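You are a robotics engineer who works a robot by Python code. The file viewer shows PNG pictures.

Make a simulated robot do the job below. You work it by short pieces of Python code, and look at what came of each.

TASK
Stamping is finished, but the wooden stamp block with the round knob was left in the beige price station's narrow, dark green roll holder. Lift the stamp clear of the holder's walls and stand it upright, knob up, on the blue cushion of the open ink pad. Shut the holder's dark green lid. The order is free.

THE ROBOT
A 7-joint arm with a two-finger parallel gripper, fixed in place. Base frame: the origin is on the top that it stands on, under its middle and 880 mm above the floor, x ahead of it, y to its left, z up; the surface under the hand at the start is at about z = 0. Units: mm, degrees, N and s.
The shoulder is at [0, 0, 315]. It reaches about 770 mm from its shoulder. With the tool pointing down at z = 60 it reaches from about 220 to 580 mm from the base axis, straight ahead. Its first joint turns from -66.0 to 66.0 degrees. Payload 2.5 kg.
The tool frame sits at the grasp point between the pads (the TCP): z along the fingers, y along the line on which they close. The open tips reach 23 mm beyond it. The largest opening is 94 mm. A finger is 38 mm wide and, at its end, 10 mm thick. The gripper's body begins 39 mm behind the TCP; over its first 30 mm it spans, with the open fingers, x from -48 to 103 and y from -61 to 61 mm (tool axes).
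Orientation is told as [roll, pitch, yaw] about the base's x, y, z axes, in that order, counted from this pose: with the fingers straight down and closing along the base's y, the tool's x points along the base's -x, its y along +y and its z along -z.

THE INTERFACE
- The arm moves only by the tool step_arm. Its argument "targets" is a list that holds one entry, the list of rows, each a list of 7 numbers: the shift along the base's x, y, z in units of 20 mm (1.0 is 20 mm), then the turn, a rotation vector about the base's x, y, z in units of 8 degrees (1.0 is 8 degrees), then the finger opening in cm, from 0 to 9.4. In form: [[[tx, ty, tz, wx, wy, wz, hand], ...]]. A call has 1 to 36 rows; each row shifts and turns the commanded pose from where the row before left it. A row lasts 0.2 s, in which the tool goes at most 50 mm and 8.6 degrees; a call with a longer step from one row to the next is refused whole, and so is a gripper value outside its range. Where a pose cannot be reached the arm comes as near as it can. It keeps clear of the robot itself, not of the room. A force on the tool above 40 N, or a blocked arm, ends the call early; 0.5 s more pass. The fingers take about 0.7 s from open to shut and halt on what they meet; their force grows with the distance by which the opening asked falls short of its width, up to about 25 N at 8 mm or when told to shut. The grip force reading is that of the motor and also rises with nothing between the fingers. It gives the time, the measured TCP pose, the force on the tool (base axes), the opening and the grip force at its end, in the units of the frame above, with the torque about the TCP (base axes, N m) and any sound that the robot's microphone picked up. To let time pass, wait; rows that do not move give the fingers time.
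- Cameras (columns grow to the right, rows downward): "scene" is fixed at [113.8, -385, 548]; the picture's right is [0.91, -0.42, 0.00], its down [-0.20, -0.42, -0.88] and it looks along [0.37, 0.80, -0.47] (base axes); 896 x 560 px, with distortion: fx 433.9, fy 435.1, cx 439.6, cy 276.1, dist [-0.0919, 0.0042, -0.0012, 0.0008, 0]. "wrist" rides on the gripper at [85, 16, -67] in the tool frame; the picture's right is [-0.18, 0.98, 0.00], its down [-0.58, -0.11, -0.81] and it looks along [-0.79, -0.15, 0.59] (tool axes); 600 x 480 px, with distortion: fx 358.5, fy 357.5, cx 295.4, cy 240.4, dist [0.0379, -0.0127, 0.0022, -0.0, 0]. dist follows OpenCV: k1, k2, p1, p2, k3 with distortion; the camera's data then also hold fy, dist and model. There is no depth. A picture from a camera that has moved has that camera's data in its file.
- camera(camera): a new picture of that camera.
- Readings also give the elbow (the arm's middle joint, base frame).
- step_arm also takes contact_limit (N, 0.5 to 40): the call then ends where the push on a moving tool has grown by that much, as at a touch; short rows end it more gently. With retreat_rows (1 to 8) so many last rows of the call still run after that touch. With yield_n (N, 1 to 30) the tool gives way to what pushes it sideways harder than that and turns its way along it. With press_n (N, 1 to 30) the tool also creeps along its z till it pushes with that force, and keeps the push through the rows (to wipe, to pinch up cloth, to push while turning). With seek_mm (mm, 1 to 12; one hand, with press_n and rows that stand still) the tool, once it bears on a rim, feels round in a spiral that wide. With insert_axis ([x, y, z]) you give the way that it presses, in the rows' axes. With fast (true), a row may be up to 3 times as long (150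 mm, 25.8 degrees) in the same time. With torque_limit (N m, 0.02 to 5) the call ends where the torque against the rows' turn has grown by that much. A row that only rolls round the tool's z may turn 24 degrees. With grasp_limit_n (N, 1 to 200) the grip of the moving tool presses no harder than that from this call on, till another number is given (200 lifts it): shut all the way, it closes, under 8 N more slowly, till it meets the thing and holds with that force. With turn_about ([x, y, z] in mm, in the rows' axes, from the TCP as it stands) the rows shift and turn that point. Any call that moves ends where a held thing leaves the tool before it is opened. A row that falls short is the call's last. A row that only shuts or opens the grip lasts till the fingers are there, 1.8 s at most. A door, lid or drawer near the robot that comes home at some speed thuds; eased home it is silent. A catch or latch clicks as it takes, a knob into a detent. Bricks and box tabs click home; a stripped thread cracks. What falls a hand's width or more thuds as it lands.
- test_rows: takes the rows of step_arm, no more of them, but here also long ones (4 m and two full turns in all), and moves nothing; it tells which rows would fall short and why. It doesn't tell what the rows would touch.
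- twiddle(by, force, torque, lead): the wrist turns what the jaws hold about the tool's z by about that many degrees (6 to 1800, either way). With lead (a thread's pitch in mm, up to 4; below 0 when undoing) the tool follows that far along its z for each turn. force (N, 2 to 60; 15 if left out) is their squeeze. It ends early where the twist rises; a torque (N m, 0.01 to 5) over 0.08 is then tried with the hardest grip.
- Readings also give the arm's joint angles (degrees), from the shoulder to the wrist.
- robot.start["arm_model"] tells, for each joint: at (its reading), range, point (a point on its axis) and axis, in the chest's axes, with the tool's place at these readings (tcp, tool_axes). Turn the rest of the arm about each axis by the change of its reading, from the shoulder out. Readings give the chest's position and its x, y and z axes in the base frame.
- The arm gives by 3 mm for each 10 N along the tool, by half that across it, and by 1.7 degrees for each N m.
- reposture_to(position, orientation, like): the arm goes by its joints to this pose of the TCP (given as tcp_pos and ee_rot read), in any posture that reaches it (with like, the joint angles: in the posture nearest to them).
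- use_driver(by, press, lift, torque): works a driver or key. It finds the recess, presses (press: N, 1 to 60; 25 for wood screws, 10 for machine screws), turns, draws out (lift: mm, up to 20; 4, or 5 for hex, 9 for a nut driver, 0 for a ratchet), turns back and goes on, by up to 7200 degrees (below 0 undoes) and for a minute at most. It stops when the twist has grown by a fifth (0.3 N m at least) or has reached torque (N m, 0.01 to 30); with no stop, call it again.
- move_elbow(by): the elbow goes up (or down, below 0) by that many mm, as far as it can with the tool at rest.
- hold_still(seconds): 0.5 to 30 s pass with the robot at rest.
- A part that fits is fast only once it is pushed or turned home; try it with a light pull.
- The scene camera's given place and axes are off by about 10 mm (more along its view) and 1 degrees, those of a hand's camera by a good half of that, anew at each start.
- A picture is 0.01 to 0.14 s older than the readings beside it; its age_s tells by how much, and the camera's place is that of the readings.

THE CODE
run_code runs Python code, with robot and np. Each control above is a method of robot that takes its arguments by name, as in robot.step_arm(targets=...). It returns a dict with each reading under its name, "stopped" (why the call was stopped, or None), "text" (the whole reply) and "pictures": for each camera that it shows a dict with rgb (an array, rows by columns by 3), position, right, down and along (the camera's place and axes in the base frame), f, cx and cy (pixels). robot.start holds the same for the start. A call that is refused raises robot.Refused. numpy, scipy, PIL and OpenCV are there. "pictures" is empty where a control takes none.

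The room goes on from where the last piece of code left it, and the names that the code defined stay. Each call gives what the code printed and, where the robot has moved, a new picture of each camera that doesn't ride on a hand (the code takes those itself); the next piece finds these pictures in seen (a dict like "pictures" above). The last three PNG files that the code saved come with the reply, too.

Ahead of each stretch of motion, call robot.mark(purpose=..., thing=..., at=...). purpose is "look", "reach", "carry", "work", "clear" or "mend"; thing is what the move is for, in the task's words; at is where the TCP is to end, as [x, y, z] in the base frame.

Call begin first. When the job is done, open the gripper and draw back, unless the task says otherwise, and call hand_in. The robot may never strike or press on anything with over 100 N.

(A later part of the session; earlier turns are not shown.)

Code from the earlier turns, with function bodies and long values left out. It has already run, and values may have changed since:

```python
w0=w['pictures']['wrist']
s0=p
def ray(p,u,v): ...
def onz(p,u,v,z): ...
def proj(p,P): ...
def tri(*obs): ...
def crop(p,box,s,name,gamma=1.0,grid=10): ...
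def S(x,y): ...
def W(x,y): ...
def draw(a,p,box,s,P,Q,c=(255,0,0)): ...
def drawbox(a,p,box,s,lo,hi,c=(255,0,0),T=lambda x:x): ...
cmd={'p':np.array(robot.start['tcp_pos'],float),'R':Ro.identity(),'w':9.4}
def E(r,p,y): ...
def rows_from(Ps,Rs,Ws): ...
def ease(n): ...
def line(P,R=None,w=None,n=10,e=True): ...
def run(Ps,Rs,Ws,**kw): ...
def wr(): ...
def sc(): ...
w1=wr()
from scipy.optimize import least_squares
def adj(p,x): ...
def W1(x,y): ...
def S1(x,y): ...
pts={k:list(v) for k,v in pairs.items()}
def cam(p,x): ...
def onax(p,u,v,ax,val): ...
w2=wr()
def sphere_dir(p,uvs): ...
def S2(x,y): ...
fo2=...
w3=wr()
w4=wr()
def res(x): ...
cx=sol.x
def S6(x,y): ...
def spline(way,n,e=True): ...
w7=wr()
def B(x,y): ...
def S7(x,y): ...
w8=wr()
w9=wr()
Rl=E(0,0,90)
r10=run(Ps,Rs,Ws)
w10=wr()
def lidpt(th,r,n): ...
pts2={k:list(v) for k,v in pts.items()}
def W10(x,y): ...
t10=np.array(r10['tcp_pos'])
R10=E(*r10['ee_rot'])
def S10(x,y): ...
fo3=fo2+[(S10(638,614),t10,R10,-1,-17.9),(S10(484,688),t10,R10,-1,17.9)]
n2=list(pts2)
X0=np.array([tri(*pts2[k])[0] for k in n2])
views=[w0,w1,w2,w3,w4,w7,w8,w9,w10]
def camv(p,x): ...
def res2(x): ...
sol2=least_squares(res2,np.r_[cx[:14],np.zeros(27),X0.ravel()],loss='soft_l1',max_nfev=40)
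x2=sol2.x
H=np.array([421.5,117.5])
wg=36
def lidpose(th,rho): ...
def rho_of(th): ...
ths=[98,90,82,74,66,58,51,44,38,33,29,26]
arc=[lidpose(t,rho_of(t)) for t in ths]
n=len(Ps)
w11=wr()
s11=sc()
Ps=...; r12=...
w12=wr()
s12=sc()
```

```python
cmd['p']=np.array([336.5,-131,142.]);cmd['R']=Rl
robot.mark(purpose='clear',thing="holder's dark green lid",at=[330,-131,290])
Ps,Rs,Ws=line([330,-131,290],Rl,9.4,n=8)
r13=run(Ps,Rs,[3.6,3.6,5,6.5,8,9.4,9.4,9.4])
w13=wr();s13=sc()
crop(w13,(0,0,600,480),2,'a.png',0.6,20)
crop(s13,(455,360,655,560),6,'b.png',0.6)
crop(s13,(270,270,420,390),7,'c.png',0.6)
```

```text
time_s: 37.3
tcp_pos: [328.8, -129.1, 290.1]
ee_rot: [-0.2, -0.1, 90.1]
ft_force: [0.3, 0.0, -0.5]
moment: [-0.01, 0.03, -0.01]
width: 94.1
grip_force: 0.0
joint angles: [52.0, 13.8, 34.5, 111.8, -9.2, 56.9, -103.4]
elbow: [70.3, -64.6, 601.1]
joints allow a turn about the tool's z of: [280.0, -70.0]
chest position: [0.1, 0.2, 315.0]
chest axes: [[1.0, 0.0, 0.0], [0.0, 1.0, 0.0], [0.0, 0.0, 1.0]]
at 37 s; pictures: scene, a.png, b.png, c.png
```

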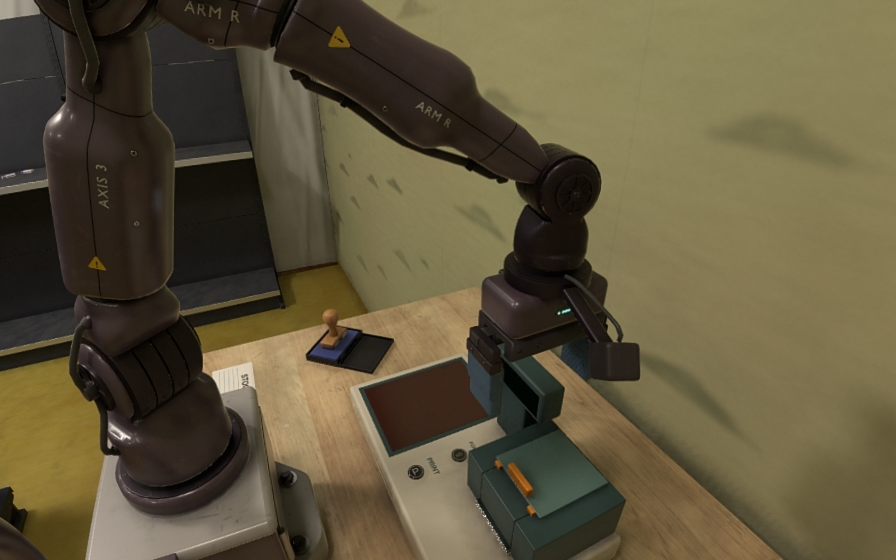

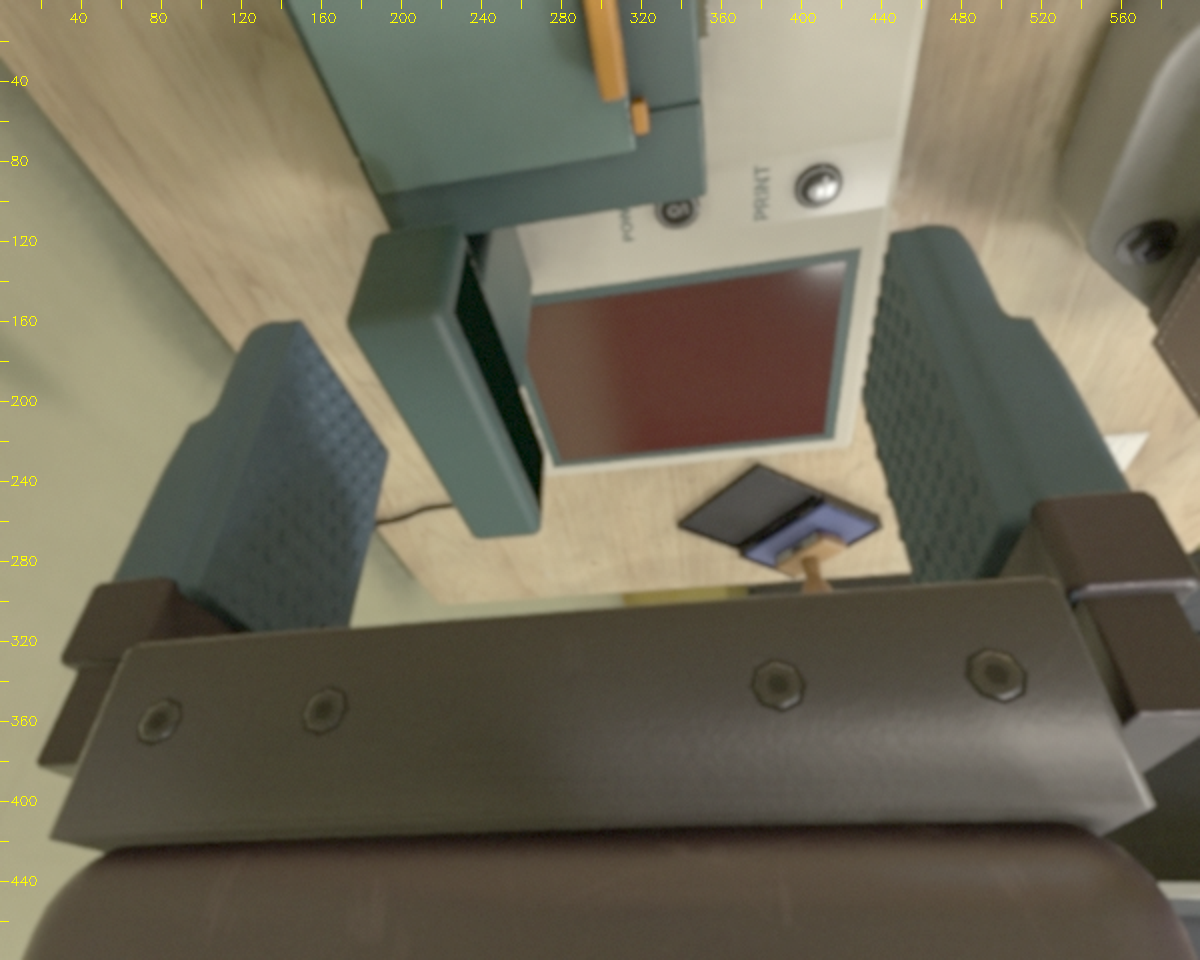

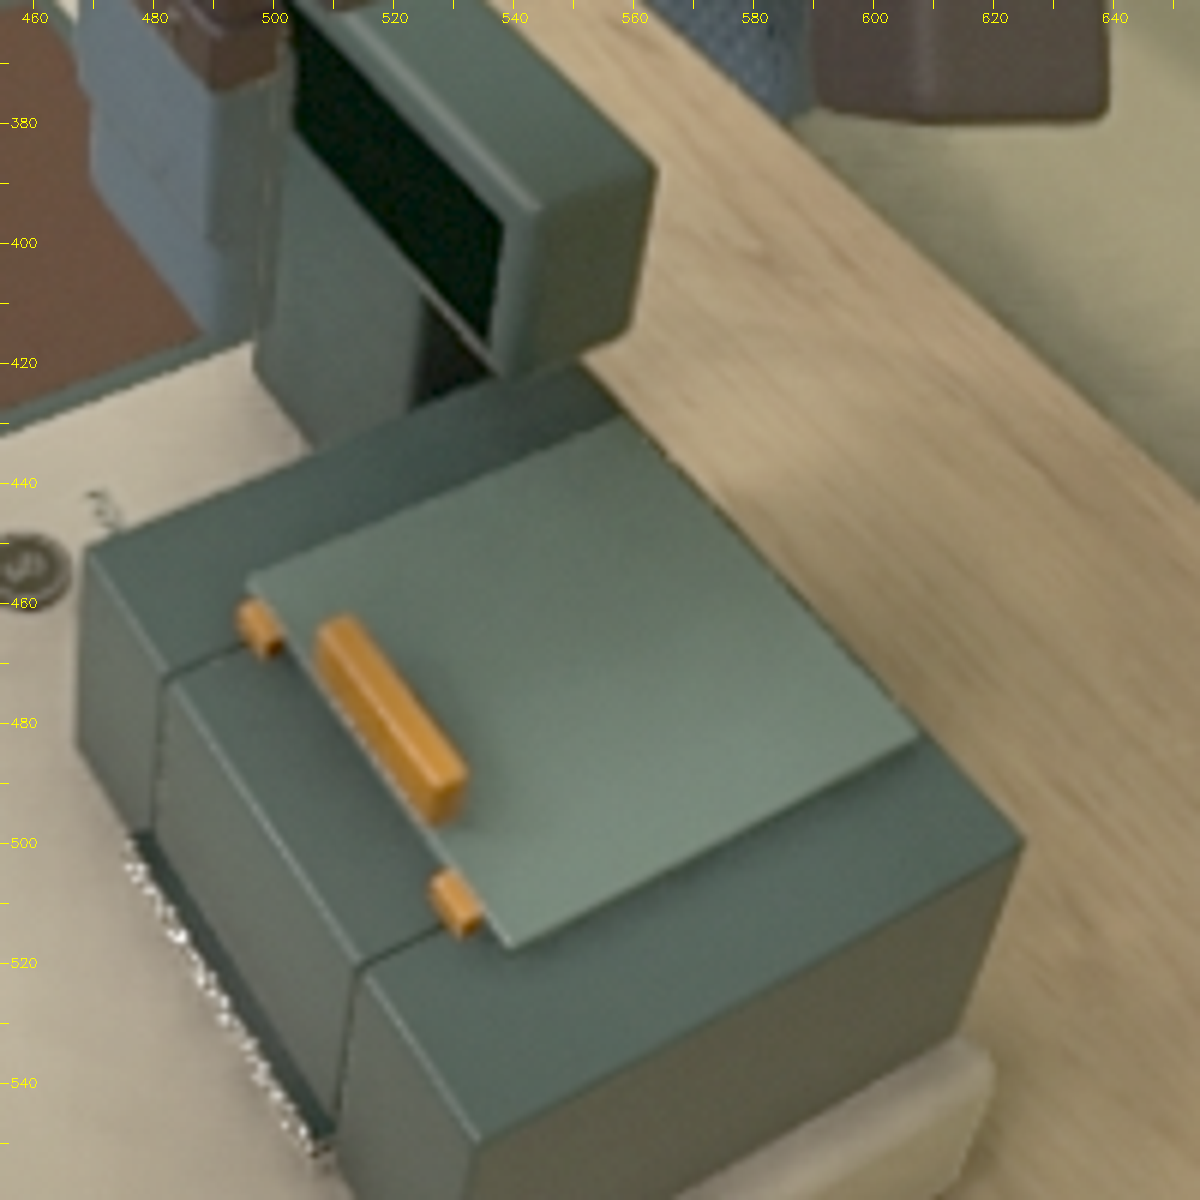

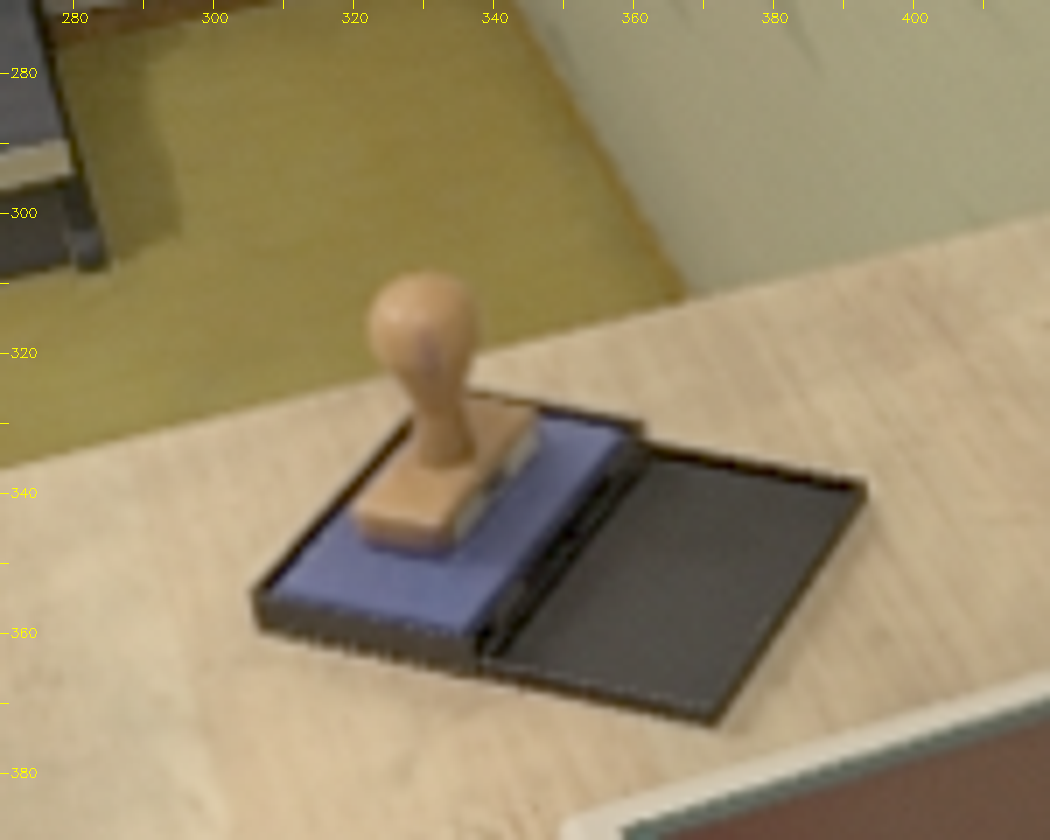

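Request:
hand_in()

```text
Handed in.
```

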